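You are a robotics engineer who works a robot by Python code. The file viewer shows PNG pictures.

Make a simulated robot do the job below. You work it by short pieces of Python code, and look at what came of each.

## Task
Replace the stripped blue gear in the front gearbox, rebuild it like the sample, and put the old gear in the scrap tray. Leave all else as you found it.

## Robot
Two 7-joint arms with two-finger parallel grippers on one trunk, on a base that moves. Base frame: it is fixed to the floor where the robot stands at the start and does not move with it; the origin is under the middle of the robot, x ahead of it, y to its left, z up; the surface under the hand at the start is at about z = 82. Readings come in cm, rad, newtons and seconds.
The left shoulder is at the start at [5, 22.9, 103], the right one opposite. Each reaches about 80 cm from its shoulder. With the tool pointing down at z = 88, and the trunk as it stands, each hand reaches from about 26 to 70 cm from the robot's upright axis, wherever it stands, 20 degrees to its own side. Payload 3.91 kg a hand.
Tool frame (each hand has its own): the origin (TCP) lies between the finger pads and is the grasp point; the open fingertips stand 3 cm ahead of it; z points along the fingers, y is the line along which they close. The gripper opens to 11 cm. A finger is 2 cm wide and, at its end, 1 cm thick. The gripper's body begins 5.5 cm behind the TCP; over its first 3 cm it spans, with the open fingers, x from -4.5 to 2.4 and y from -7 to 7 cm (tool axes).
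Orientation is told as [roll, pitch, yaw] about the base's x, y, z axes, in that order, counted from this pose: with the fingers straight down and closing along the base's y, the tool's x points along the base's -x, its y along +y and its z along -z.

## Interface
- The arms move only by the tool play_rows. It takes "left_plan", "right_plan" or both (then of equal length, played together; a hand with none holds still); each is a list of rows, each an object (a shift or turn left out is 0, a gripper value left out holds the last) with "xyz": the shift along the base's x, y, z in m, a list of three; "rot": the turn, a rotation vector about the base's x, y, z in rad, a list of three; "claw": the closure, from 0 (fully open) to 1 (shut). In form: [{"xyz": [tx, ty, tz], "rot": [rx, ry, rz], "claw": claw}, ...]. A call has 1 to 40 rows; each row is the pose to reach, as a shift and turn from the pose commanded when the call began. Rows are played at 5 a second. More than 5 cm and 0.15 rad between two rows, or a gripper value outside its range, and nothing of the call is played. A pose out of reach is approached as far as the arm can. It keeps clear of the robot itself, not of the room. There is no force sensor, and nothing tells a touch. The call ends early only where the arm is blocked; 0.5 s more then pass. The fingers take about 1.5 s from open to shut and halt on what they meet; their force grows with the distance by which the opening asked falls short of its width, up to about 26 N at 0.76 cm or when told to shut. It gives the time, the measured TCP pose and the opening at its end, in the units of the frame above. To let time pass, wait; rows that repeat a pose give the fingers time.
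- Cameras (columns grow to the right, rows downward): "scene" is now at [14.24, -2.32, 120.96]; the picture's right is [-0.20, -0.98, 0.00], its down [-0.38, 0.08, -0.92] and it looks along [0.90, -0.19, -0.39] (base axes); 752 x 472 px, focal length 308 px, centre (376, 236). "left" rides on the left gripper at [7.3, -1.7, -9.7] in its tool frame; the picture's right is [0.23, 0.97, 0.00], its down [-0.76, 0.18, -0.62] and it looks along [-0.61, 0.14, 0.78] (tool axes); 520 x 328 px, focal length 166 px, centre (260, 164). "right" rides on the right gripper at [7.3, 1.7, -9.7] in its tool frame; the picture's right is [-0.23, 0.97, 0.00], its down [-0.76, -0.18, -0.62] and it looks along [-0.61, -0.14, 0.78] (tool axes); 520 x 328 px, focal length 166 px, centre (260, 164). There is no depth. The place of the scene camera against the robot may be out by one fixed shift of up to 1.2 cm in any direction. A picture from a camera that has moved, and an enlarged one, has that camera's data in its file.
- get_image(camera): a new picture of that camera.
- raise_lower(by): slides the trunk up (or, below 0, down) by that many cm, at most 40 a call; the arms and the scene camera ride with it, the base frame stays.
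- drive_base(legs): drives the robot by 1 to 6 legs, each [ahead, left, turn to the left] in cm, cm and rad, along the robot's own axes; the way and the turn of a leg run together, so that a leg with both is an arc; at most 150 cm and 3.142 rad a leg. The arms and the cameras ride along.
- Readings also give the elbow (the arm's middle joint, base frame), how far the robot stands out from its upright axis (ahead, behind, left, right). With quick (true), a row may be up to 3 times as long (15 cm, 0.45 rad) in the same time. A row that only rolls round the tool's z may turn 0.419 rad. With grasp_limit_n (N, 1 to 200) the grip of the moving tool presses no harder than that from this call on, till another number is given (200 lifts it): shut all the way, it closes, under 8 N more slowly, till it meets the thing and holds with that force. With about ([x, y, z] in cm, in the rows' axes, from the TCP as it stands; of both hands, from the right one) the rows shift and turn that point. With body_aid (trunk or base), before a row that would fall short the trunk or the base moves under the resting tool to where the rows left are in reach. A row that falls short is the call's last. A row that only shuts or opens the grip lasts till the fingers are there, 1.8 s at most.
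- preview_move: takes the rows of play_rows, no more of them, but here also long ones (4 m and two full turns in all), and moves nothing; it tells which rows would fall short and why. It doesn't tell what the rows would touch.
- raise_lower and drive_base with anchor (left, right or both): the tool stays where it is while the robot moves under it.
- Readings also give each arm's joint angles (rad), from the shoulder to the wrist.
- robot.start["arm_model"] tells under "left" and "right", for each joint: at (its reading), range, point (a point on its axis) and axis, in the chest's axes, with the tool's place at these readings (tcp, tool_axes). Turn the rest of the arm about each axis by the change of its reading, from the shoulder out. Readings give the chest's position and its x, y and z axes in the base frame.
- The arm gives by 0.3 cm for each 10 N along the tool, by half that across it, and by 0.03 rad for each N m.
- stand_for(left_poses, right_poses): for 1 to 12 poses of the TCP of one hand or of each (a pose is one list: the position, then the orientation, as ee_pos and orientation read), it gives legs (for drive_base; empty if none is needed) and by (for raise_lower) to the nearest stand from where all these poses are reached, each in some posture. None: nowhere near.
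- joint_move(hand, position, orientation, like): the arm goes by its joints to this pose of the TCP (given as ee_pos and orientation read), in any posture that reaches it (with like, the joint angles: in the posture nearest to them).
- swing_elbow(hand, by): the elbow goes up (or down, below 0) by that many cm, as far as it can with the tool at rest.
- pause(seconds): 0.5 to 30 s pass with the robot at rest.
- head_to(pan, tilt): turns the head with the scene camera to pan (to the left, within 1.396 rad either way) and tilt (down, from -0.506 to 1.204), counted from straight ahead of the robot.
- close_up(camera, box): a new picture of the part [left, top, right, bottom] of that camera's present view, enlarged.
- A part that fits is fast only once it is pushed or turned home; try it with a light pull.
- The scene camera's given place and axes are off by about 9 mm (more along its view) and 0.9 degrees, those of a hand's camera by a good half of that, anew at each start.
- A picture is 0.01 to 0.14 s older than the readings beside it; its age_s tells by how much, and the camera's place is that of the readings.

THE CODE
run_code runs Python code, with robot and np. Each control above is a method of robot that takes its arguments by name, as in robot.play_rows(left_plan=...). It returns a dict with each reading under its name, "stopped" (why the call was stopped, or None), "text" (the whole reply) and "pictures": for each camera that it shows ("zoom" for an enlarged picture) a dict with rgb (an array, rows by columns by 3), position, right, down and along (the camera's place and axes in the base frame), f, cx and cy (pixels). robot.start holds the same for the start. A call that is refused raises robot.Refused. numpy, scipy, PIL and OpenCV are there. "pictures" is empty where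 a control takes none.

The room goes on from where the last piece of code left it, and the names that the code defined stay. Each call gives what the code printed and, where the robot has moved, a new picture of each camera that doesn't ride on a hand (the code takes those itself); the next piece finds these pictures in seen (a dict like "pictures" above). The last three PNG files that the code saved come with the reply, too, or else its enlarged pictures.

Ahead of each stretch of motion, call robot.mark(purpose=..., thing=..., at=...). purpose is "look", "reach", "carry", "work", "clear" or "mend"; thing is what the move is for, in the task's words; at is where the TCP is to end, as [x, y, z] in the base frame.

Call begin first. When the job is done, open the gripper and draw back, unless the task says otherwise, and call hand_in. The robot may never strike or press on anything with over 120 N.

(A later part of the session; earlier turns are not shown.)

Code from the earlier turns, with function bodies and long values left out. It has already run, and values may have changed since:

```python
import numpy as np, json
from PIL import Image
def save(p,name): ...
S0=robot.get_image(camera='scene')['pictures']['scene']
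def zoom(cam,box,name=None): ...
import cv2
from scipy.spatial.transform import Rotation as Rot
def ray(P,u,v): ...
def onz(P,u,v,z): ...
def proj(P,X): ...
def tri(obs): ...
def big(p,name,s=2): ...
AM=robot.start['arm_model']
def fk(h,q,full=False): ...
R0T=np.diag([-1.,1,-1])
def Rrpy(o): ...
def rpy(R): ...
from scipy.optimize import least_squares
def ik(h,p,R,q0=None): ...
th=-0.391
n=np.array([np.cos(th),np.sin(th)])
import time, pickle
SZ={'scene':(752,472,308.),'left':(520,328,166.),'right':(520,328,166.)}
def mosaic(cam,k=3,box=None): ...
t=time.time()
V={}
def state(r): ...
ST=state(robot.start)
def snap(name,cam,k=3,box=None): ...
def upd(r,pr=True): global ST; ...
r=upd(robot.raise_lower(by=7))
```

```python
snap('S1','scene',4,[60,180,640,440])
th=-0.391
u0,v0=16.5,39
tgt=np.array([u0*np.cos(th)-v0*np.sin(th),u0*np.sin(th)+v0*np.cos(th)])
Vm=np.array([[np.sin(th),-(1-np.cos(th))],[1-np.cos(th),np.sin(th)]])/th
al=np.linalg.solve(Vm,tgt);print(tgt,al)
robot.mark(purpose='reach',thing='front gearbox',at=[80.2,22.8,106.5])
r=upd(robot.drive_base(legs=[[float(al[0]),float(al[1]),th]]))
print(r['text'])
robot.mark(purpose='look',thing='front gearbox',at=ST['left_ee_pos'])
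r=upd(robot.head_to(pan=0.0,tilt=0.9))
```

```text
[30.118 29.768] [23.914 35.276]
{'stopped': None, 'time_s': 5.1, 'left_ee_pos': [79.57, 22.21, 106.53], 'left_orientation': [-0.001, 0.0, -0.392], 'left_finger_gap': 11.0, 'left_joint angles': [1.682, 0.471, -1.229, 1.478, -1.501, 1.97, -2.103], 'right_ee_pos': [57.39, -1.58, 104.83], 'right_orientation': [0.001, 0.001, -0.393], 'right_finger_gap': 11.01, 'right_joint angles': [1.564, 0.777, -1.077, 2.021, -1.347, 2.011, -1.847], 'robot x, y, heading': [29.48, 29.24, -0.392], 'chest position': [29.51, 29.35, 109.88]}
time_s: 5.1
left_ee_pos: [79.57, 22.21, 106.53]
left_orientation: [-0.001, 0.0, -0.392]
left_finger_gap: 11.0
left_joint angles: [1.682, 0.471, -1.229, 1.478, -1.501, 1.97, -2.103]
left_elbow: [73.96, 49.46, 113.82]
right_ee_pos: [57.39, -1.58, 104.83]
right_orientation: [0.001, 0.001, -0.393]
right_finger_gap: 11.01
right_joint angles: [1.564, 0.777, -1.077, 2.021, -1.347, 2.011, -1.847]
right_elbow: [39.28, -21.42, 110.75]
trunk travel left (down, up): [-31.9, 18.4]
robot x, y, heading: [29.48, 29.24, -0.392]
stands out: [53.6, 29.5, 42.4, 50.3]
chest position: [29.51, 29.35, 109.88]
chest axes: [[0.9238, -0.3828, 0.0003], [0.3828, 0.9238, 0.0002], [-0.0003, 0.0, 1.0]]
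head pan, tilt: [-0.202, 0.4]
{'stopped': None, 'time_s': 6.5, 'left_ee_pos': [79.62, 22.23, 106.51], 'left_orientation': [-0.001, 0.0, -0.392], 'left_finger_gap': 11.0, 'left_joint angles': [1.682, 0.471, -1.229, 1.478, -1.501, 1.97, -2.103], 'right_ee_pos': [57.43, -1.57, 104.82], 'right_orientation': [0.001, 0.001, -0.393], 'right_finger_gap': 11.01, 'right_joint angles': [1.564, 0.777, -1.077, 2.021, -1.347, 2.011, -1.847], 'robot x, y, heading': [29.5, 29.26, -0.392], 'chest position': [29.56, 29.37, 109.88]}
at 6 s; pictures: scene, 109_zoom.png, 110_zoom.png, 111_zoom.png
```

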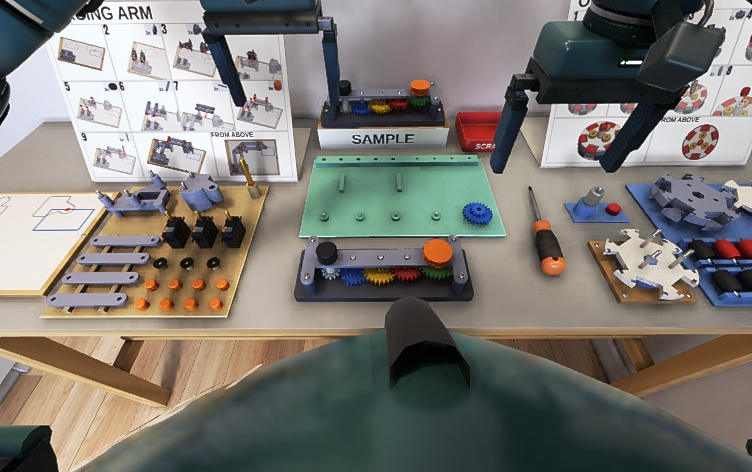

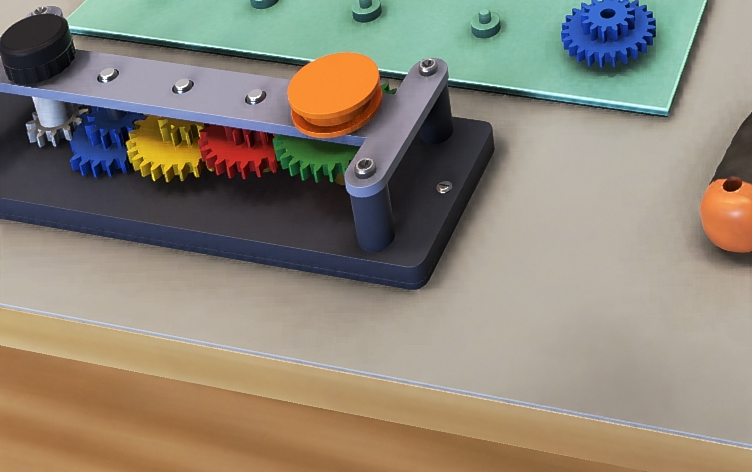

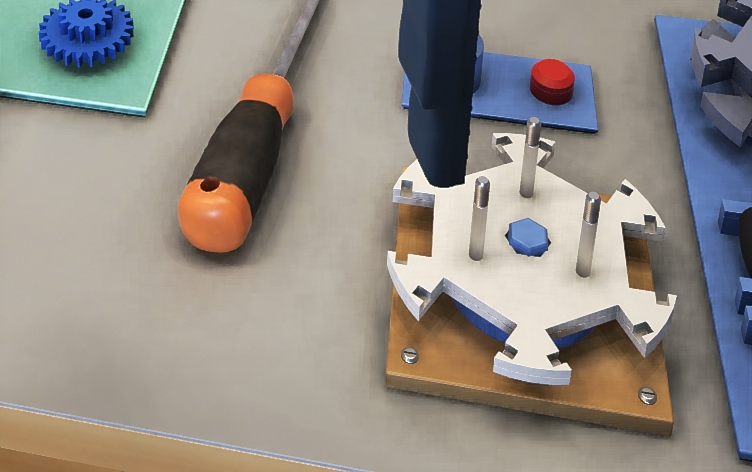

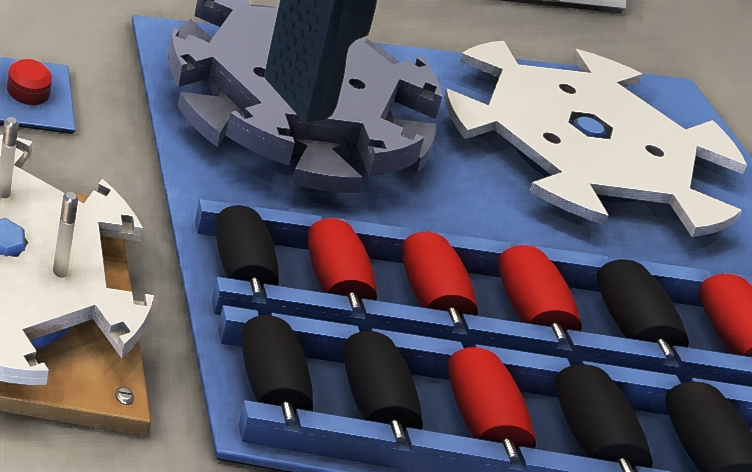

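```python
snap('L2','left');snap('R2','right');snap('S2','scene',4,[0,0,752,340])
def crop(P,box,s=1.0):
    x0,y0,x1,y1=[int(b) for b in box];Q=dict(P);im=P['rgb'][y0:y1,x0:x1]
    if s!=1: im=cv2.resize(im,None,fx=s,fy=s,interpolation=cv2.INTER_CUBIC if s>1 else cv2.INTER_AREA)
    Q.update(rgb=np.ascontiguousarray(im),f=P['f']*s,cx=(P['cx']-x0+0.5)*s-0.5,cy=(P['cy']-y0+0.5)*s-0.5);return Q
save(V['L2'],'a.png');save(V['R2'],'b.png')
snap('S2z','scene',6,[285,145,515,310]);save(V['S2z'],'c.png')
```

```text
at 6 s; pictures: a.png, b.png, c.png
```

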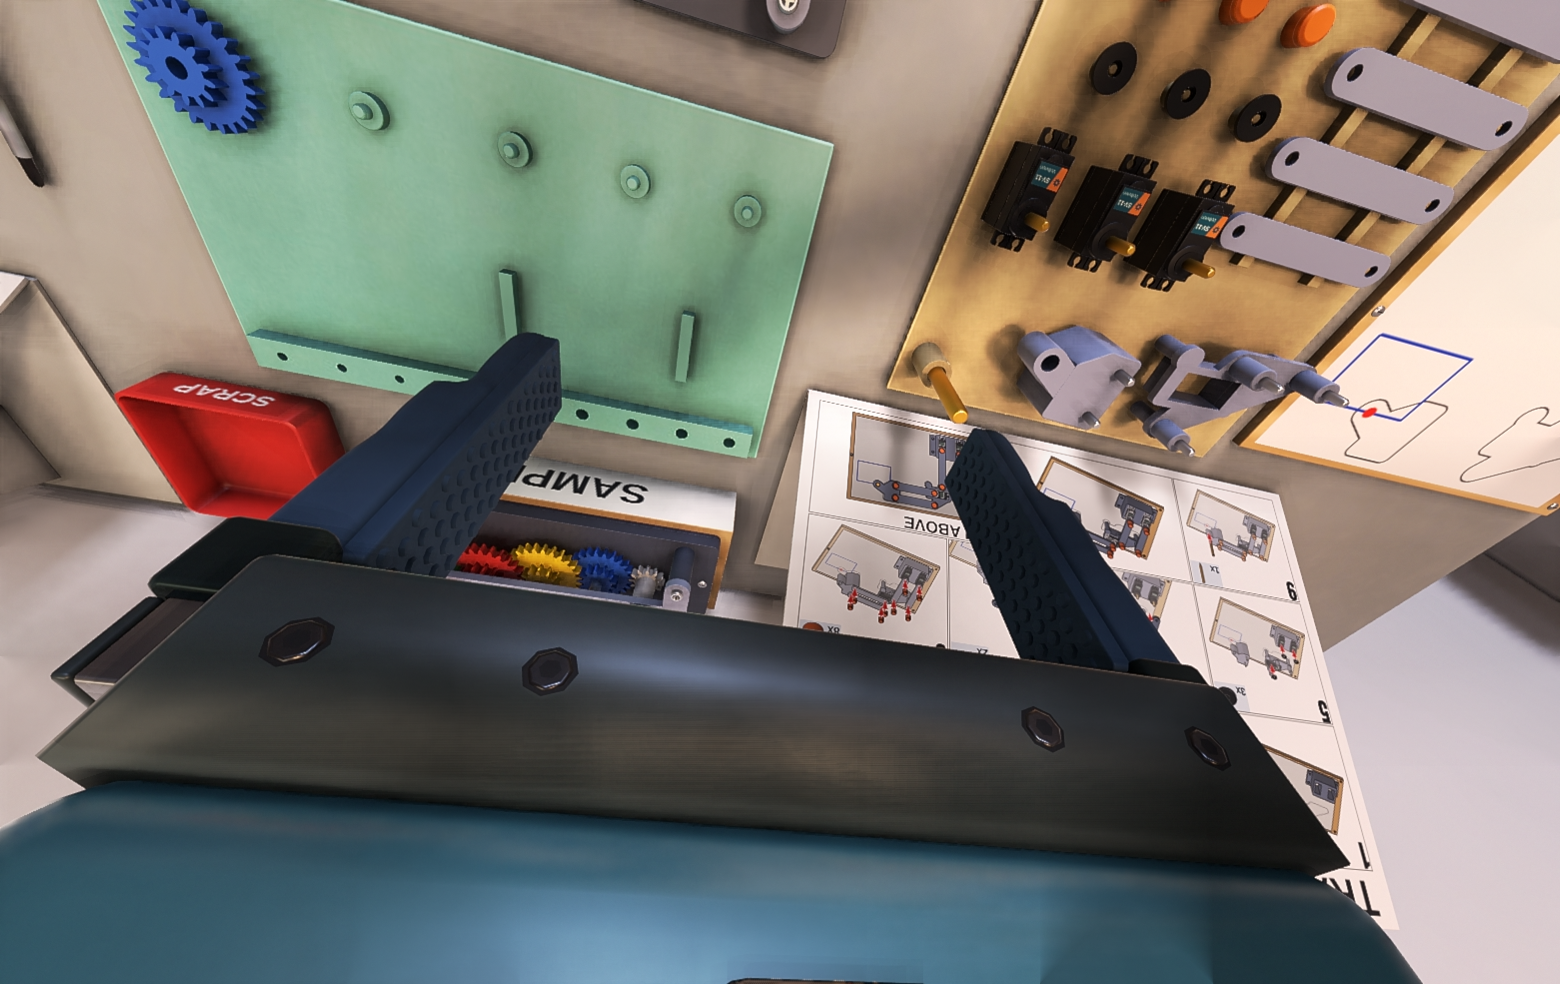

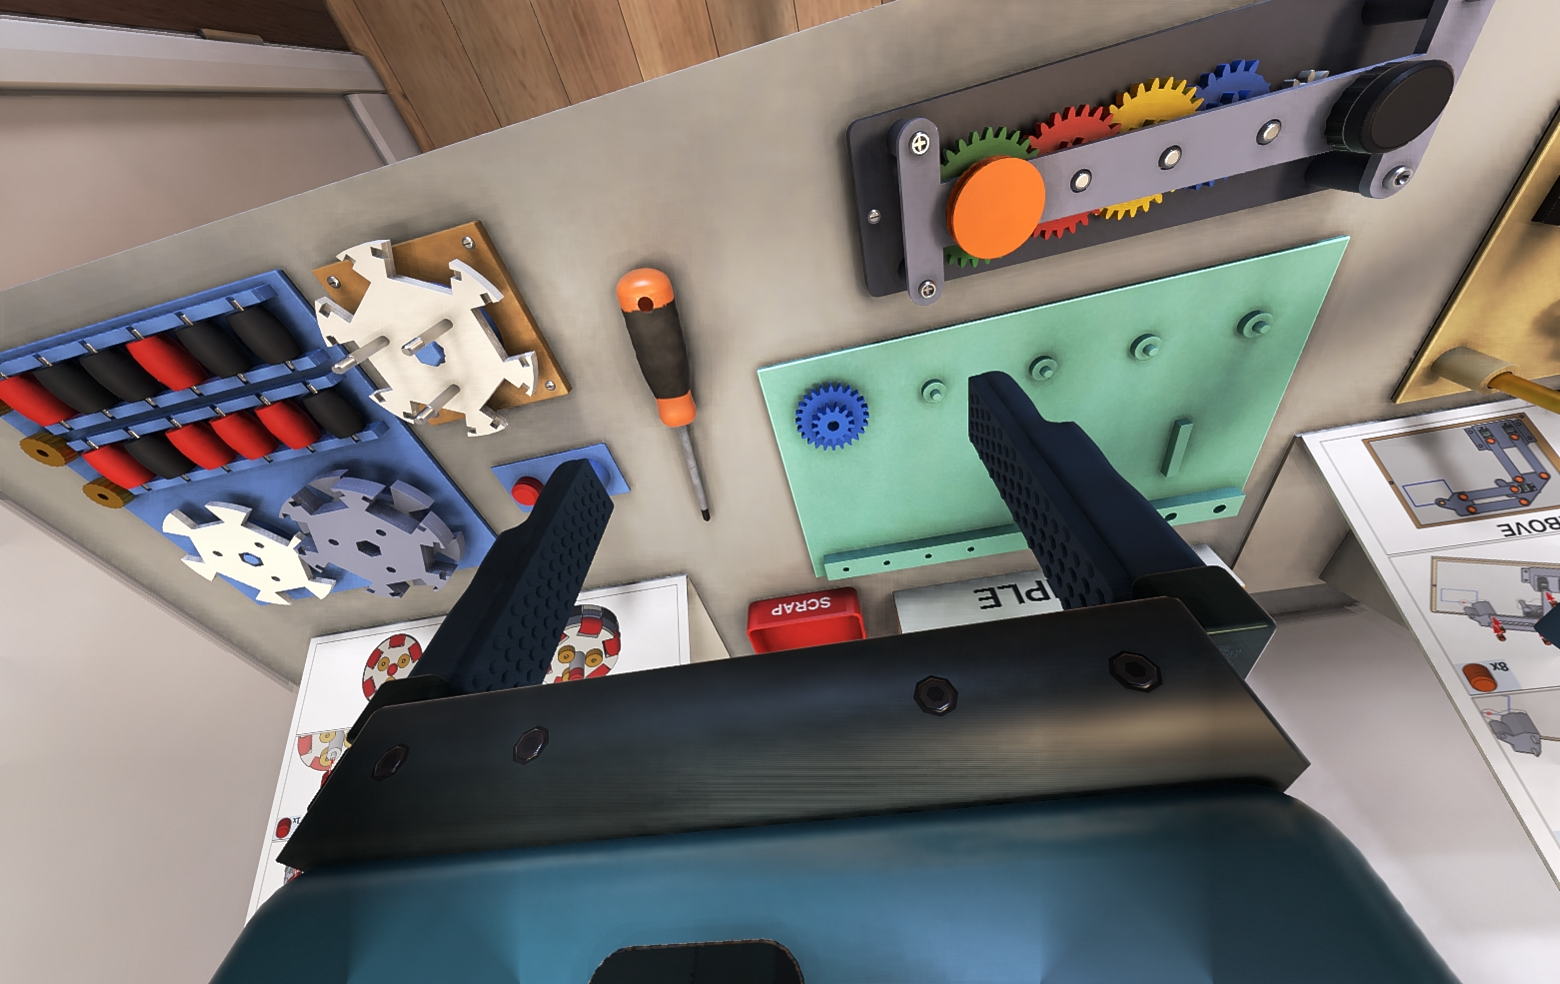

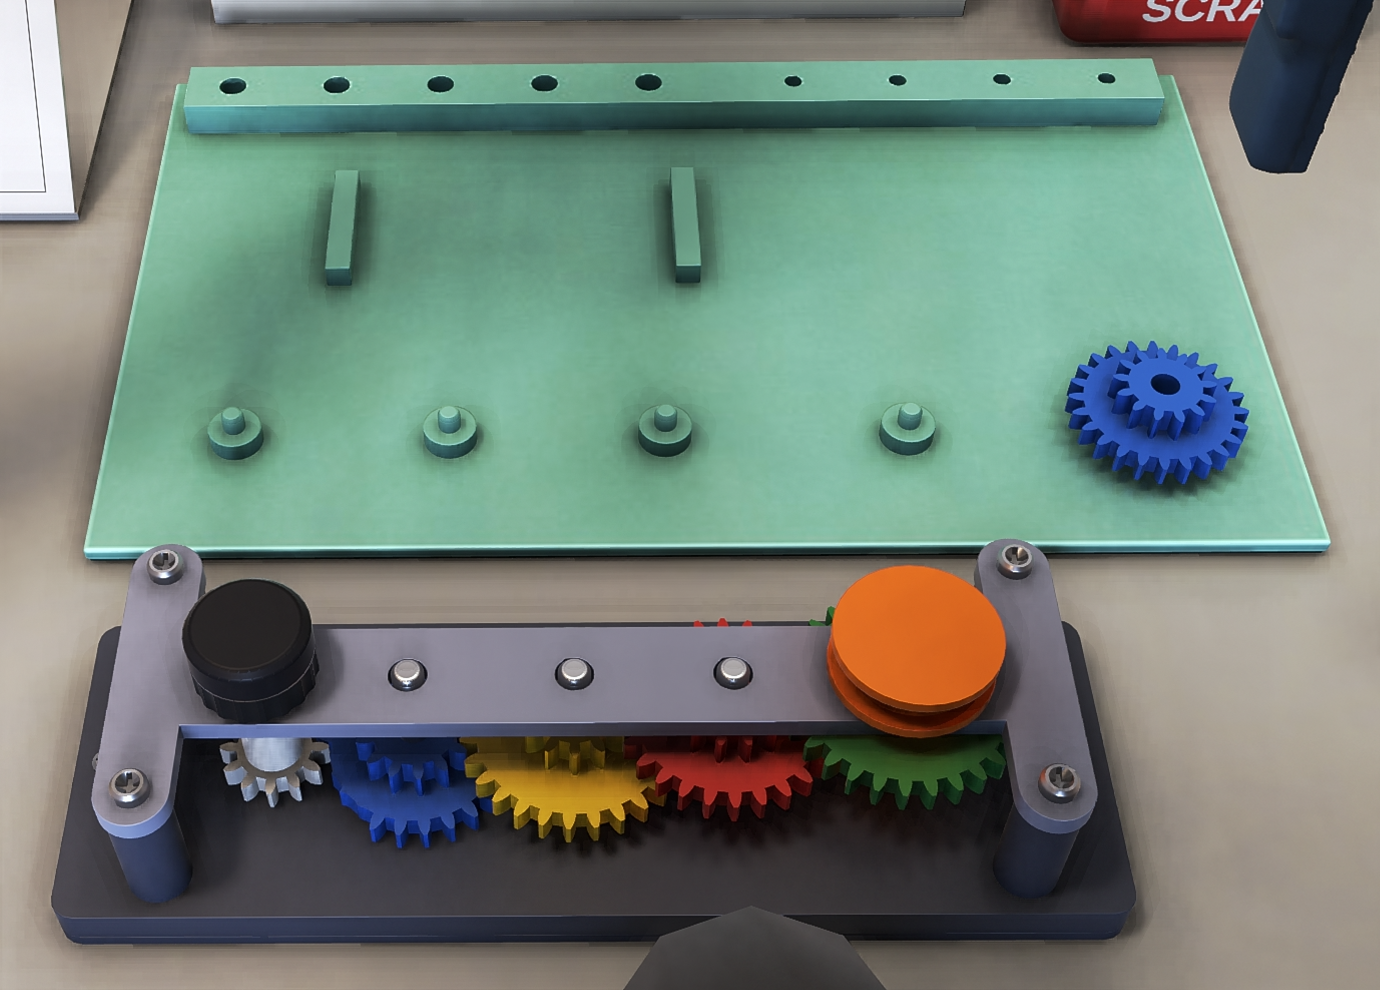

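```python
snap('R2z','right',6,[125,110,430,240]);snap('L2z','left',6,[90,100,400,230])
save(V['R2z'],'a.png');save(V['L2z'],'b.png')
def tool(P,h=None):
    h=h or P['cam'];s=P['st'];return np.array(s[h+'_ee_pos']),Rrpy(s[h+'_orientation'])
def camR(P): 
    return Rot.from_matrix(np.array([P['right'],P['down'],P['along']]).T).as_matrix()
for k,P in V.items():
    if P['cam']!='scene':
        p,R=tool(P);print(k,R.T@(P['position']-p),(R.T@camR(P)).T.ravel().round(4))
```

```text
L0 [ 7.39  -1.64  -9.828] [ 0.228  0.974 -0.001 -0.762  0.177 -0.623 -0.607  0.143  0.782]
R0 [ 7.222  1.543 -9.657] [-0.227  0.974  0.001 -0.763 -0.177 -0.622 -0.605 -0.142  0.783]
L1 [ 7.323 -1.715 -9.778] [ 0.228  0.974 -0.002 -0.761  0.177 -0.624 -0.607  0.143  0.781]
R1 [ 7.282  1.643 -9.757] [-0.226  0.974  0.001 -0.763 -0.176 -0.622 -0.606 -0.141  0.783]
L2 [ 7.404 -1.653 -9.878] [ 0.228  0.974 -0.001 -0.761  0.178 -0.624 -0.608  0.143  0.781]
R2 [ 7.238  1.517 -9.851] [-0.228  0.974  0.001 -0.76  -0.177 -0.625 -0.609 -0.143  0.78 ]
R2z [ 7.238  1.517 -9.851] [-0.228  0.974  0.001 -0.76  -0.177 -0.625 -0.609 -0.143  0.78 ]
L2z [ 7.404 -1.653 -9.878] [ 0.228  0.974 -0.001 -0.761  0.178 -0.624 -0.608  0.143  0.781]
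at 6 s; pictures: a.png, b.png
```

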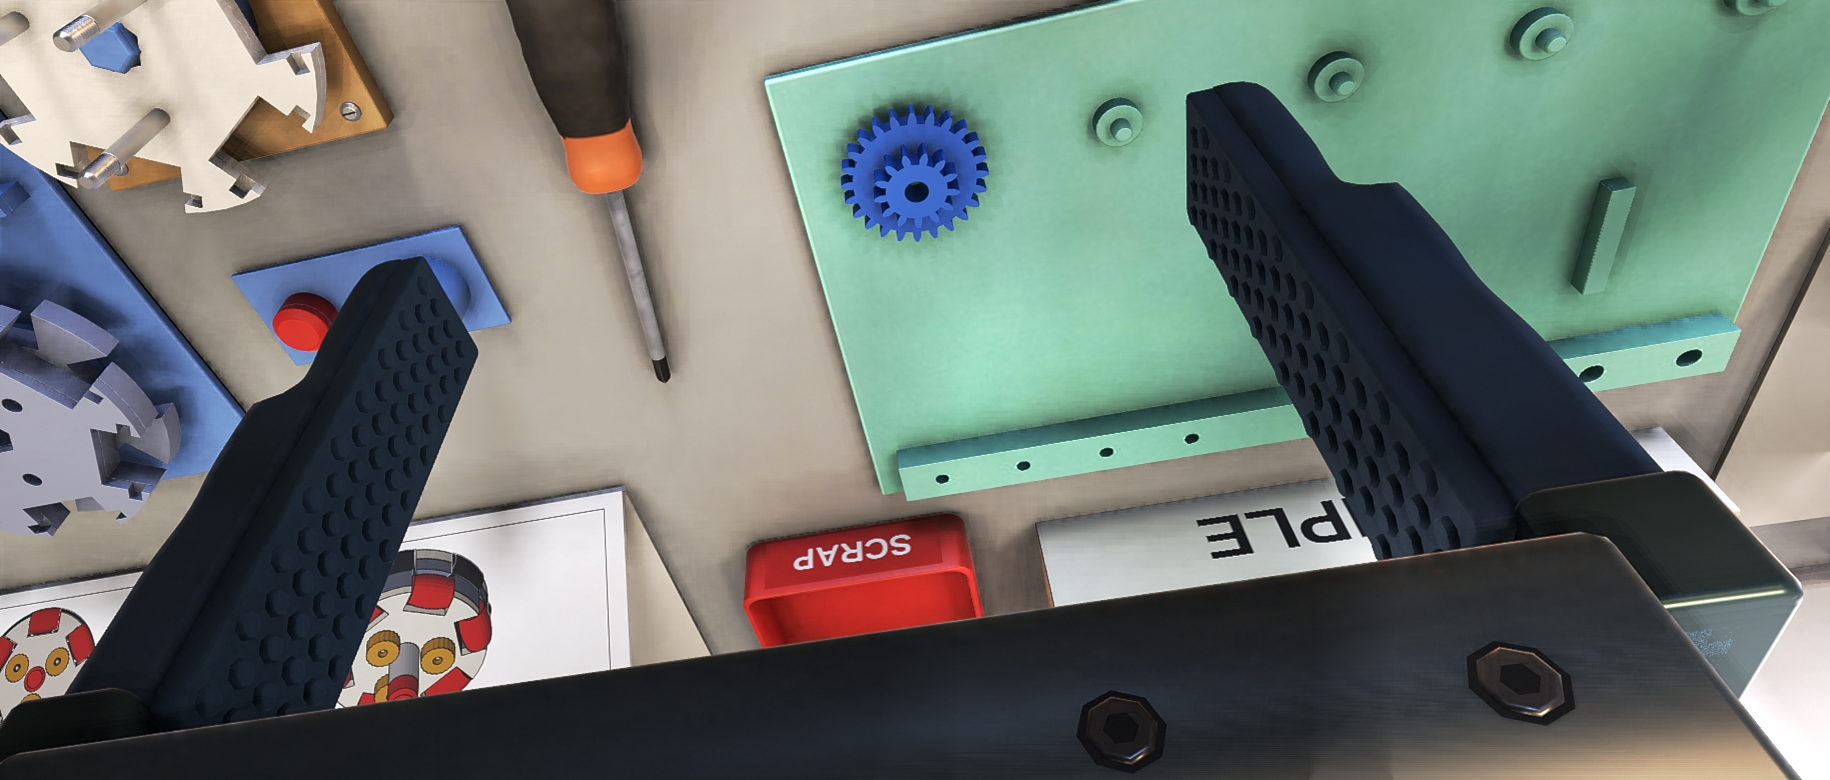

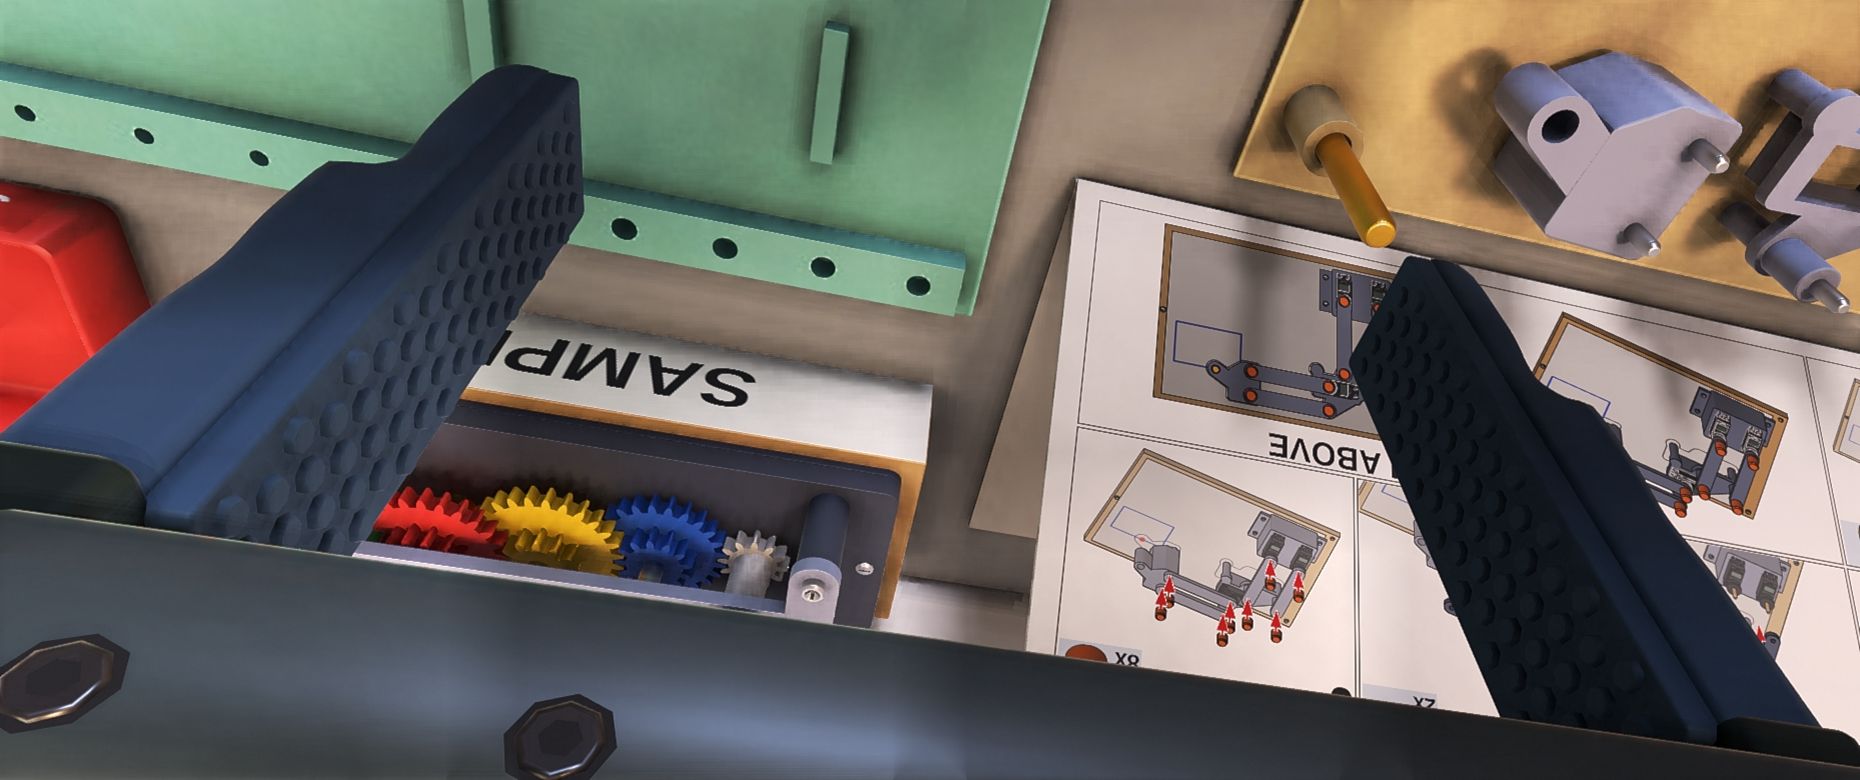

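```python
def nomR(sg):
    M=np.array([[0.2277*sg,0.9737,0],[-0.7616,0.178*sg,-0.6232],[-0.6068,0.1419*sg,0.7821]]).T
    return Rot.from_matrix(M).as_matrix()
NOM={'left':(np.array([7.31,-1.66,-9.74]),nomR(1)),'right':(np.array([7.31,1.66,-9.74]),nomR(-1))}
CAL={'left':np.zeros(6),'right':np.zeros(6),'scene':np.zeros(9)}
def mount(h,c=None):
    c=CAL[h] if c is None else c
    return NOM[h][0]+c[:3],NOM[h][1]@Rot.from_rotvec(c[3:6]).as_matrix()
def withpose(P,p,R):
    Q=dict(P);Q.update(position=np.array(p),right=R[:,0],down=R[:,1],along=R[:,2]);return Q
def intool(P,c=None):
    return withpose(P,*mount(P['cam'],c))
def rect(P,o,ex,ey,nx,ny,res):
    # image of the plane o+ex*i*res+ey*j*res
    i,j=np.meshgrid(np.arange(nx),np.arange(ny))
    X=np.array(o,float)+i[...,None]*res*np.array(ex,float)+j[...,None]*res*np.array(ey,float)
    Xc=X-np.array(P['position']);zc=Xc@np.array(P['along']);zc=np.where(zc>0.1,zc,np.nan)
    u=np.nan_to_num(P['cx']+P['f']*(Xc@np.array(P['right']))/zc,nan=-9);v=np.nan_to_num(P['cy']+P['f']*(Xc@np.array(P['down']))/zc,nan=-9)
    return cv2.remap(P['rgb'],u.astype(np.float32),v.astype(np.float32),cv2.INTER_CUBIC)
def gam(im,g=0.5): return (255*(im/255.)**g).astype(np.uint8)
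def pads():
    ims=[]
    for k in ('L2z','R2z'):
        for sy in (-1,1):
            im=rect(intool(V[k]),[-2,sy*5.5,4],[1,0,0],[0,0,-1],400,900,0.01)
            im=np.clip(im.astype(float)*3.2,0,255).astype(np.uint8)
            for x in (100,200,300): im[::6,x]=(255,0,0)
            for y in range(100,900,100): im[y,::6]=(255,0,0)
            ims.append(im)
    return np.hstack(ims)
Image.fromarray(pads()).save('a.png')
```

```text
at 6 s; pictures: a.png
```

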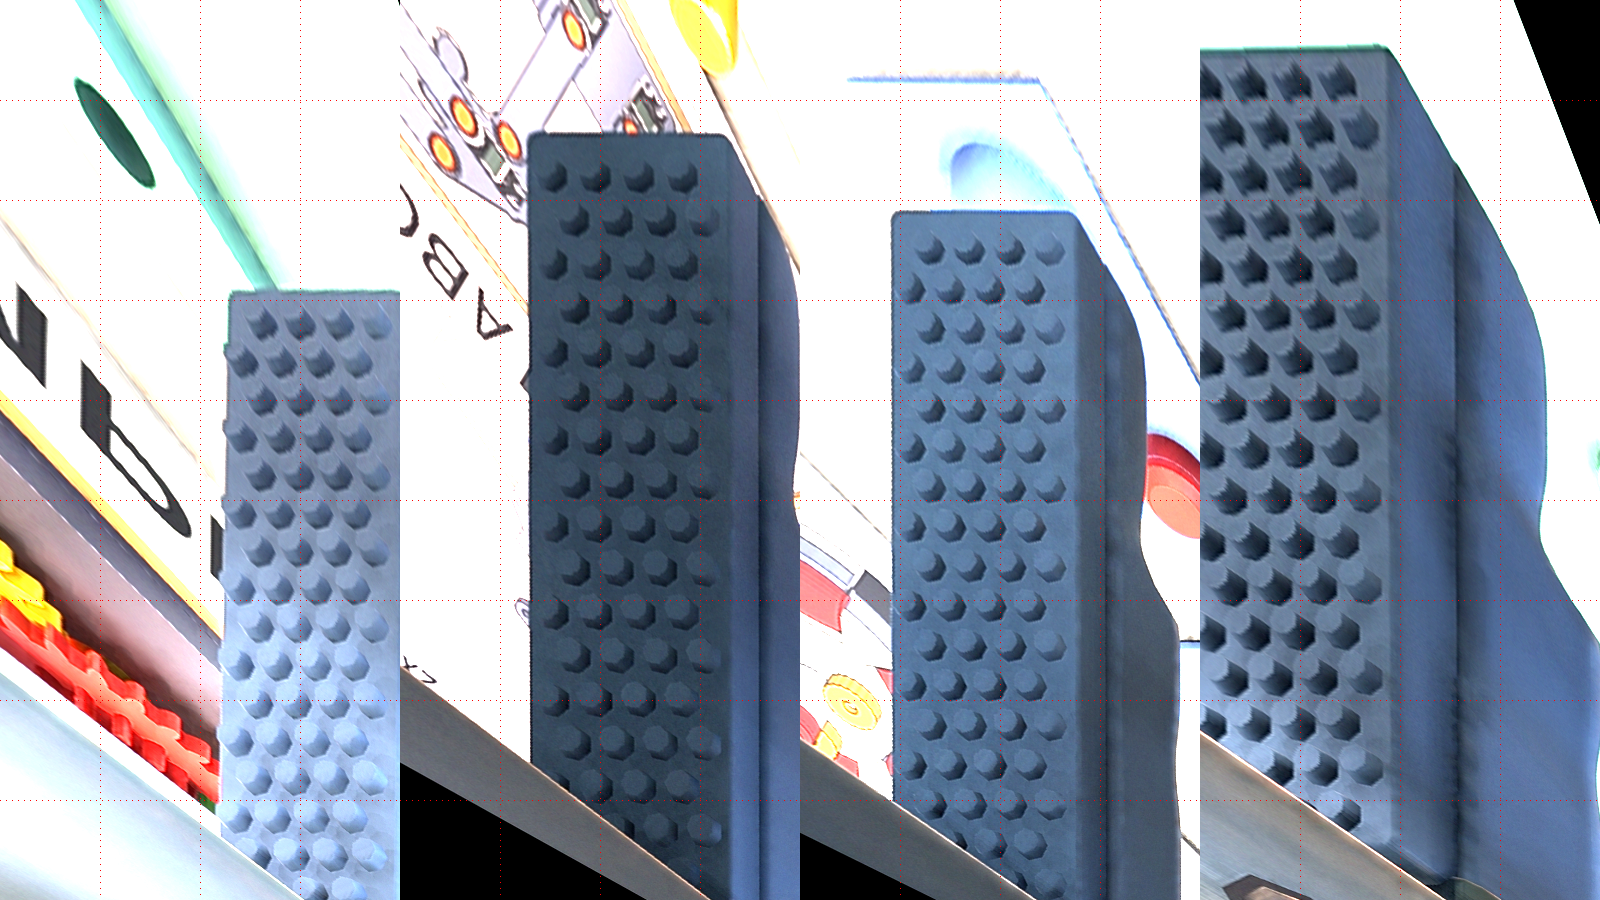

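```python
# rough sideways correction first
CAL['left'][:]=[0,0.38,0,0,0,0];CAL['right'][:]=[0,0.42,0,0,0,0]
PADP={}
def pads(res=0.008):
    ims=[]
    for k in ('L2z','R2z'):
        for sy in (-1,1):
            im=rect(intool(V[k]),[-1.9,sy*5.5,3.6],[1,0,0],[0,0,-1],475,1050,res)
            g=im.astype(float);m=np.median(g[300:700,150:330],axis=(0,1));s=g[300:700,150:330].std(axis=(0,1))
            im=np.clip(128+(g-m)/s*35,0,255).astype(np.uint8)
            ims.append(im)
    return np.hstack(ims)
Image.fromarray(pads()).save('a.png')
```

```text
at 6 s; pictures: a.png
```

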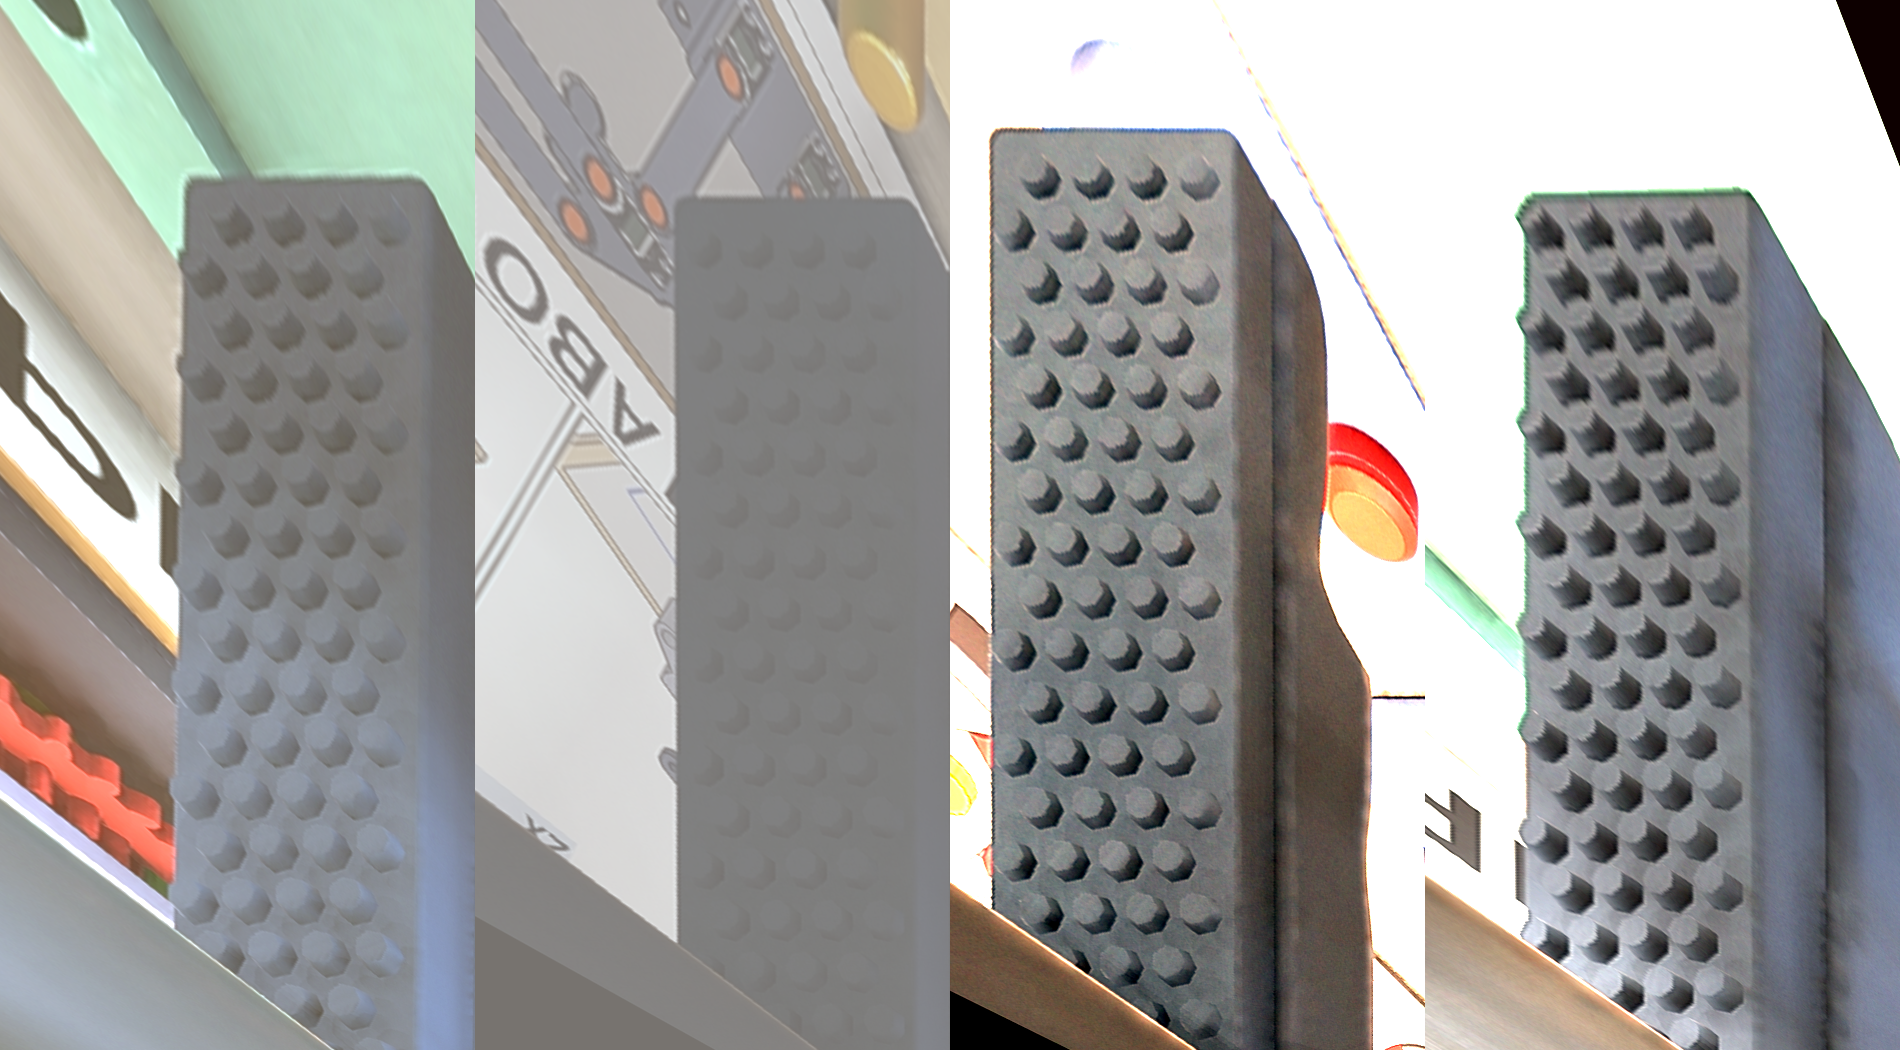

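```python
picks={('L2z',-1):(0,[(233,227),(285,227),(337,227),(389,226)],[(226,958),(278,957),(330,957),(383,957)],[(230,177),(380,177)],[(185,200),(175,880)]),
('L2z',1):(475,[(705,250),(756,250),(807,250),(858,249)],[(708,973),(759,973),(810,972),(861,972)],[(700,199),(880,199)],[(676,220),(678,900)]),
('R2z',-1):(950,[(1041,181),(1093,181),(1147,181),(1199,180)],[(1043,915),(1096,915),(1148,915),(1201,915)],[(1020,129),(1200,129)],[(991,150),(993,880)]),
('R2z',1):(1425,[(1547,234),(1597,233),(1647,232),(1697,230)],[(1550,946),(1600,945),(1650,945),(1699,944)],[(1560,192),(1720,190)],[(1524,280),(1527,780)])}
FO=[]
for (k,sy),(ox,r0,r14,tip,far) in picks.items():
    Q=intool(V[k])
    def back(p): return proj(Q,[-1.9+(p[0]-ox)*0.008,sy*5.5,3.6-p[1]*0.008])
    for row,rr in ((0,r0),(14,r14)):
        for i,p in enumerate(rr): FO.append((k,sy,'stud',row,i,back(p)))
    for p in tip: FO.append((k,sy,'tip',0,0,back(p)))
    for p in far: FO.append((k,sy,'far',0,0,back(p)))
BOLT={'L2':[(297,641),(550,671),(1042,729),(1207,748)],'R2':[(390,763),(531,745),(936,695),(1136,671)]}
def finger_res(cl,cr,g):
    pitch,x0,z0,dy,zt,xf,bx,bz,by1,by2=g;out=[]
    C={'left':cl,'right':cr}
    Qs={k:intool(V[k],C[V[k]['cam']]) for k in ('L2z','R2z','L2','R2')}
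    for k,sy,ty,row,i,uv in FO:
        o,d=ray(Qs[k],*uv);X=o+d*(sy*(5.5+dy)-o[1])/d[1]
        if ty=='stud':
            x=x0+pitch*i if sy<0 else -(x0+pitch*(3-i))
            out+=[(X[0]-x)/0.02,(X[2]-(z0-pitch*row))/0.02]
        elif ty=='tip': out.append((X[2]-zt)/0.04)
        else: out.append((X[0]-xf)/0.03)
    for k in BOLT:
        for uv,y in zip(BOLT[k],(-by2,-by1,by1,by2)):
            out+=list((proj(Qs[k],[bx,y,bz])-uv)/1.5)
    out+=[dy/0.04,(zt-3)/0.04]
    return np.array(out)
G0=np.array([0.42,-0.55,2.58,0,3,-0.95,2,-6.5,2.5,5.])
def f(x): return np.r_[finger_res(x[:6],x[6:12],x[12:]),x[:3]/0.3,x[6:9]/0.3,x[3:6]/0.007,x[9:12]/0.007]
s=least_squares(f,np.r_[CAL['left'],CAL['right'],G0]);print(s.x[:6].round(4),s.x[6:12].round(4),s.x[12:],np.sqrt(np.mean(s.fun**2)))
print(np.sqrt(np.diag(np.linalg.inv(s.jac.T@s.jac))).round(4));print(s.fun.round(1))
CAL['left']=s.x[:6].copy();CAL['right']=s.x[6:12].copy();G0=s.x[12:].copy()
```

```text
[-0.52   0.235  0.845 -0.003  0.005  0.002] [ 0.495  0.381  0.438  0.004 -0.004  0.006] [ 0.419 -0.544  2.584  0.043  2.977 -0.93   2.3   -6.356  2.511  4.584] 0.5773524715049485
[0.046 0.019 0.086 0.001 0.001 0.001 0.053 0.023 0.088 0.001 0.001 0.001 0.003 0.008 0.042 0.036 0.039 0.013 0.031 0.073 0.022 0.038]
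[ 0.1 -0.1 -0.1 -0.2 -0.2 -0.3 -0.4  0.   0.8 -0.3  0.4  0.1  0.1  0.1  0.1  0.1  0.2  0.1  0.1 -0.4  0.5 -0.5  0.3 -0.4  0.  -0.3 -0.2  0.2  0.3  0.1  0.2
  0.2  0.1  0.6 -0.1  0.7  0.2  0.3 -0.2 -0.6 -0.1 -0.5 -0.4 -0.3 -0.  -0.2 -0.4  0.4  0.3 -0.1  0.2 -0.  -0.1  0.  -0.1  0.1  0.3  0.6 -0.3 -0.1  0.2  0.8
  0.3  0.6  0.4  0.5  0.4  0.7 -0.7 -0.4 -0.5 -0.3 -0.4 -0.6 -0.7 -0.5 -0.9 -1.4  0.8  0.7 -0.5 -0.2 -0.3 -0.3 -0.1 -0.3 -0.  -0.   0.2 -0.2  0.1  0.3 -0.2
  0.6 -0.5  0.2  1.1 -0.6 -1.7  0.8  2.8  1.6  1.3  1.5 -0.4  0.8  0.3  0.5 -0.5  0.8]
at 6 s; pictures: none, as the robot has not moved
```

```python
HD=-0.392;WO=np.array([29.52,29.33,0]);WR=Rot.from_euler('z',HD).as_matrix()
def toW(p): return WR.T@(np.array(p,float)-WO)
def toB(p): return WR@np.array(p,float)+WO
def toolW(P):
    h=P['cam'];p,R=tool(P);Rc=camR(P)@NOM[h][1].T
    Rm=Rot.from_matrix([R,Rc]).mean().as_matrix()
    p2=np.array(P['position'])-Rm@NOM[h][0]
    return toW((p+p2)/2),WR.T@Rm
ADJ={}
def pose(P,cal=None,adj=None):
    cal=cal or CAL;h=P['cam'];a=ADJ.get(P['key'],np.zeros(6)) if adj is None else adj
    if 'T0' not in P: P['T0']=(toW(P['position']),WR.T@camR(P)) if h=='scene' else toolW(P)
    p,R=P['T0'];p=p+a[:3];R=Rot.from_rotvec(a[3:]).as_matrix()@R
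    if h=='scene':
        c=cal[h];hd=P['st']['robot x, y, heading'][2]-HD
        return p+R@c[:3]+Rot.from_euler('z',hd).as_matrix()@c[6:9],R@Rot.from_rotvec(c[3:6]).as_matrix()
    mp,mR=mount(h,cal[h]);return p+R@mp,R@mR
def W(P):
    if isinstance(P,str): P=V[P]
    return withpose(P,*pose(P))
for k,P in V.items(): P['key']=(P['cam'],P['st']['time_s'])
def snap(name,cam,k=3,box=None):
    p=mosaic(cam,k,box);p['st']=dict(ST);p['key']=(cam,ST['time_s']);V[name]=p;return p
OBS={}
def add(view,**kw):
    for nme,uv in kw.items(): OBS.setdefault(nme,{})[view]=np.array(uv,float)
add('R2',FR=(920,144),BR=(928,290),BL=(1401,177),pr=(1082,180),py=(1172,157),pb=(1270,131),bsR=(874,216),p4=(934,395),p3=(1046,371),p2=(1150,350),p1=(1262,326),ng=(833,426),h4=(846,569),h3=(886,563),h2=(928,556),h1=(971,549),H1=(1219,508),H2=(1170,516),mFR=(758,370),mFL=(1350,238),tip=(707,520),dh=(646,303))
add('S2z',FR=(1058,778),BR=(1016,555),BL=(163,561),FL=(127,785),pb=(407,669),py=(574,668),pr=(733,667),p1=(233,414),p2=(449,413),p3=(666,411),p4=(910,410),ng=(1165,384),h1=(793,81),h2=(897,80),h3=(1002,79),h4=(1106,78),H1=(232,86),H2=(336,85),H3=(440,84),H4=(544,83),H5=(648,82),mFL=(85,549),mFR=(1329,541))
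add('L2',p4=(361,112),p3=(511,151),p2=(633,183),p1=(748,213),ng=(176,68),h4=(282,356),h3=(343,368),h2=(400,379),H4=(582,414),H3=(633,424),H2=(681,433),H1=(729,442),mFL=(833,146),tip=(42,185))
add('L1',FR=(663,361),BR=(617,436),FL=(916,517),BL=(859,565),pr=(737,456),py=(781,481),pb=(825,506),bsR=(627,358),p4=(596,487),p3=(675,525),p2=(737,554),p1=(793,581),tip=(323,432),dh=(389,251))
add('L0',FR=(638,423),BR=(587,504),FL=(940,589),pr=(729,523),py=(783,550),pb=(834,577),bsR=(599,410),p4=(570,549),p3=(660,587),tip=(249,488),dh=(298,291))
add('R1',FR=(1213,478),FL=(1486,515),BL=(1400,575),py=(1318,530),pb=(1364,536),ng=(1009,585),tip=(854,608))
PTS={}
def BA(extra=None,verbose=True,sig=1.3):
    global G0
    tracks=[(k,o) for k,o in OBS.items() if len(o)>=2]
    views=sorted({v for k,o in tracks for v in o});keys=sorted({V[v]['key'] for v in views});vi={v:i for i,v in enumerate(views)}
    pi=np.array([i for i,(k,o) in enumerate(tracks) for v in o]);ci=np.array([vi[v] for k,o in tracks for v in o])
    nr=np.array([[(uv[0]-V[v]['cx'])/V[v]['f'],(uv[1]-V[v]['cy'])/V[v]['f'],1] for k,o in tracks for v,uv in o.items()])
    fs=np.array([V[v]['f'] for v in views])[ci];w=np.array([(1/sig if not k.startswith('_') else 1/1.0) for k,o in tracks for v in o])
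    N=len(tracks);wt=np.ones(len(pi))
    def solve(x):
        cal={'left':x[:6],'right':x[6:12],'scene':x[12:21]};A=x[31:].reshape(-1,6)
        ps=[pose(V[v],cal,A[keys.index(V[v]['key'])]) for v in views]
        C=np.array([p[0] for p in ps])[ci];R=np.array([p[1] for p in ps])[ci]
        d=np.einsum('nij,nj->ni',R,nr);d/=np.linalg.norm(d,axis=1,keepdims=True)
        M=(np.eye(3)-d[:,:,None]*d[:,None,:])*wt[:,None,None];AA=np.zeros((N,3,3));bb=np.zeros((N,3))
        np.add.at(AA,pi,M);np.add.at(bb,pi,np.einsum('nij,nj->ni',M,C));X=np.linalg.solve(AA,bb[...,None])[...,0]
        Xc=np.einsum('nji,nj->ni',R,X[pi]-C)
        return X,(Xc[:,:2]/Xc[:,2:]-nr[:,:2])*fs[:,None],Xc
    def f(x):
        X,e,Xc=solve(x);e=(e*w[:,None]).ravel();e=np.sign(e)*np.sqrt(4*np.log1p(e*e/4))
        A=x[31:].reshape(-1,6)
        out=[e,finger_res(x[:6],x[6:12],x[21:31]),x[:3]/0.5,x[6:9]/0.5,x[3:6]/0.007,x[9:12]/0.007,x[12:15]/0.8,x[15:18]/0.012,x[18:21]/0.5,(A[:,:3]/0.05).ravel(),(A[:,3:]/0.0009).ravel()]
        if extra: out.append(extra({k:X[i] for i,(k,o) in enumerate(tracks)}))
        return np.concatenate(out)
    x=np.r_[CAL['left'],CAL['right'],CAL['scene'],G0,np.concatenate([ADJ.get(k,np.zeros(6)) for k in keys])]
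    X,e,Xc=solve(x);wt[:]=(fs/np.abs(Xc[:,2]))**2
    s=least_squares(f,x,x_scale='jac',max_nfev=25);x=s.x
    CAL['left']=x[:6].copy();CAL['right']=x[6:12].copy();CAL['scene']=x[12:21].copy();G0=x[21:31].copy()
    for k,a in zip(keys,x[31:].reshape(-1,6)): ADJ[k]=a.copy()
    X,e,Xc=solve(x);sd=np.sqrt(np.diag(np.linalg.inv(s.jac.T@s.jac)))
    for i,(k,o) in enumerate(tracks):
        PTS[k]=X[i]
        if verbose and not k.startswith('_'): print(k,X[i],len(o),np.linalg.norm(e[pi==i],axis=1).round(1))
    print('L',x[:6].round(4),sd[:6].round(4));print('R',x[6:12].round(4),sd[6:12].round(4));print('S',x[12:21].round(4));print('G',G0,'med err',np.median(np.linalg.norm(e,axis=1)))
    if verbose:
        for k in keys: print(k,ADJ[k].round(4))
    return tracks,pi,e
_=BA()
```

```text
FR [ 32.769 -10.155  87.441] 5 [0.9 0.4 0.6 0.5 1.1]
BR [ 39.16  -10.202  87.509] 4 [0.2 0.3 0.  1. ]
BL [39.216 11.067 87.436] 4 [0.7 0.3 0.4 0.9]
pr [35.953 -2.968 87.335] 4 [0.8 0.2 1.7 0.7]
py [35.955  0.831 87.333] 5 [0.6 0.1 0.7 1.  0.5]
pb [35.978  4.828 87.301] 5 [1.1 0.1 0.9 1.1 0.9]
bsR [ 35.897 -12.001  83.587] 3 [0.3 0.1 0.3]
p4 [47.784 -9.253 83.458] 5 [1.7 1.  0.4 0.9 1.2]
p3 [47.781 -2.041 83.467] 5 [1.5 1.4 0.8 1.  1. ]
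p2 [47.784  4.36  83.459] 4 [1.  1.  0.4 1.8]
p1 [47.754 10.752 83.509] 4 [1.1 1.1 0.9 1.9]
ng [ 47.753 -16.467  84.602] 4 [0.6 0.9 1.2 1.1]
h4 [ 63.117 -17.887  83.682] 3 [0.4 0.2 0.3]
h3 [ 63.256 -14.336  83.563] 3 [0.5 0.3 0.5]
h2 [ 63.203 -10.691  83.603] 3 [0.5 0.2 0.1]
h1 [63.066 -7.071 83.703] 2 [0.7 0.3]
H1 [63.189 12.36  83.578] 3 [0.7 0.3 0.4]
H2 [63.195  8.743 83.583] 3 [0.5 0.4 0.7]
mFR [ 43.421 -20.678  82.652] 2 [0.6 0.2]
mFL [43.68  14.73  82.372] 3 [2.5 1.1 0.6]
tip [ 55.677 -28.419  82.453] 5 [0.6 1.4 0.4 1.4 0.9]
dh [ 36.869 -25.415  85.294] 3 [0.7 0.9 0.3]
FL [32.695 11.039 87.509] 4 [0.6 0.9 0.8 0.8]
H3 [63.28   5.148 83.514] 2 [0. 0.]
H4 [63.201  1.53  83.587] 2 [0.2 0.4]
L [-0.511  0.236  0.855 -0.003  0.005  0.002] [0.043 0.018 0.083 0.001 0.001 0.001]
R [ 0.487  0.396  0.438  0.005 -0.005  0.006] [0.049 0.02  0.084 0.001 0.001 0.001]
S [-0.841  0.239 -1.22   0.003 -0.005  0.006 -0.369  0.329  0.316]
G [ 0.419 -0.542  2.603  0.048  2.994 -0.931  2.294 -6.343  2.517  4.593] med err 0.6518691598319084
('left', 0.0) [ 0.044 -0.021  0.014  0.    -0.     0.   ]
('left', 1.4) [ 0.011 -0.013 -0.002  0.    -0.    -0.   ]
('left', 6.5) [-0.018  0.005 -0.    -0.     0.    -0.   ]
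('right', 1.4) [ 0.009 -0.033 -0.028 -0.     0.    -0.   ]
('right', 6.5) [-0.043  0.059  0.012  0.     0.001  0.   ]
('scene', 6.5) [-0.004  0.003  0.003  0.    -0.    -0.   ]
at 6 s; pictures: none, as the robot has not moved
```

```python
def T(**o): return tri([(W(k),*uv) for k,uv in o.items()])
print('knob',T(S2z=(248,627),R2=(1411,105),L1=(864,540),L0=(880,614)))
print('pulley',T(S2z=(919,635),R2=(998,208),L1=(678,433),L0=(659,503)))
def circ(c,r,nn=90,a0=0,a1=2*np.pi):
    a=np.linspace(a0,a1,nn);return np.array(c,float)+r*np.stack([np.cos(a),np.sin(a),0*a],1)
def draw(P,curves,name=None,pts=(),box=None,s=1,dot=True):
    Q=P if box is None and s==1 else crop(P,box or [0,0,P['rgb'].shape[1],P['rgb'].shape[0]],s)
    im=Q['rgb'].copy();cols=[(255,0,0),(0,255,255),(255,0,255),(255,255,0),(0,255,0)]
    for i,c in enumerate(curves):
        uv=np.atleast_2d(proj(Q,c))
        if dot and len(uv)>20:
            for p in uv: cv2.circle(im,(int(p[0]*16),int(p[1]*16)),14,cols[i%5],-1,cv2.LINE_AA,4)
        else: cv2.polylines(im,[(uv*16).astype(np.int32)],False,cols[i%5],1,cv2.LINE_AA,4)
    for p in pts:
        uv=proj(Q,p);cv2.drawMarker(im,(int(round(uv[0])),int(round(uv[1]))),(255,0,0),cv2.MARKER_CROSS,11,1)
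    if name: Image.fromarray(im).save(name)
    return im
def around(P,X,rad,size=600):
    # crop round a 3D point, rad cm wide each way
    uv=proj(P,X);d=(np.array(X)-P['position'])@P['along'];s=size/2/(rad*P['f']/d)
    M=np.array([[s,0,size/2-s*uv[0]],[0,s,size/2-s*uv[1]]]);Q=dict(P)
    Q.update(rgb=cv2.warpAffine(P['rgb'],M,(size,size),flags=cv2.INTER_CUBIC),f=P['f']*s,cx=size/2+s*(P['cx']-uv[0]),cy=size/2+s*(P['cy']-uv[1]));return Q
def look(P,X,rad,size=600,up=(0,0,1)):
    # virtual camera at the same place, aimed at X
    o=np.array(P['position']);a=np.array(X,float)-o;d=np.linalg.norm(a);a/=d
    r=np.cross(a,up);r/=np.linalg.norm(r);dn=np.cross(a,r);F=size/2*d/rad
    K2=np.array([[F,0,size/2],[0,F,size/2],[0,0,1]]);K1=np.array([[P['f'],0,P['cx']],[0,P['f'],P['cy']],[0,0,1]])
    H=K1@np.array([P['right'],P['down'],P['along']])@np.array([r,dn,a]).T@np.linalg.inv(K2)
    Q=dict(P);Q.update(rgb=cv2.warpPerspective(P['rgb'],H,(size,size),flags=cv2.INTER_CUBIC|cv2.WARP_INVERSE_MAP),f=F,cx=size/2,cy=size/2,right=r,down=dn,along=a);return Q
def sheet(ims,name,cols=3):
    ims=[i['rgb'] if isinstance(i,dict) else i for i in ims]
    while len(ims)%cols and len(ims)>cols: ims.append(np.zeros_like(ims[0]))
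    Image.fromarray(np.vstack([np.hstack(ims[i:i+cols]) for i in range(0,len(ims),cols)])).save(name)
def zat(name,cam,X,rad,k=6):
    # sharp picture round a point of W
    P=robot.get_image(camera=cam)['pictures'][cam];P=dict(P);P.update(cam=cam,st=dict(ST),key=(cam,ST['time_s']));Q=W(P)
    pts=np.array(X)+rad*np.array([[1,0,0],[-1,0,0],[0,1,0],[0,-1,0],[0,0,1],[0,0,-1]]);uv=proj(Q,pts);Wd,H,_=SZ[cam]
    b=[max(0,int(uv[:,0].min())),max(0,int(uv[:,1].min())),min(Wd,int(uv[:,0].max())+1),min(H,int(uv[:,1].max())+1)]
    return W(snap(name,cam,k,b))
snap('R2g','right',6,[275,0,520,110]);snap('S2s','scene',6,[300,60,520,165])
save(V['R2g'],'a.png');save(V['S2s'],'b.png')
```

```text
knob (array([35.924,  8.439, 88.933]), [0.117, 0.203, 0.06, 0.22])
pulley (array([35.899, -7.213, 88.594]), [0.049, 0.052, 0.036, 0.078])
at 6 s; pictures: a.png, b.png
```

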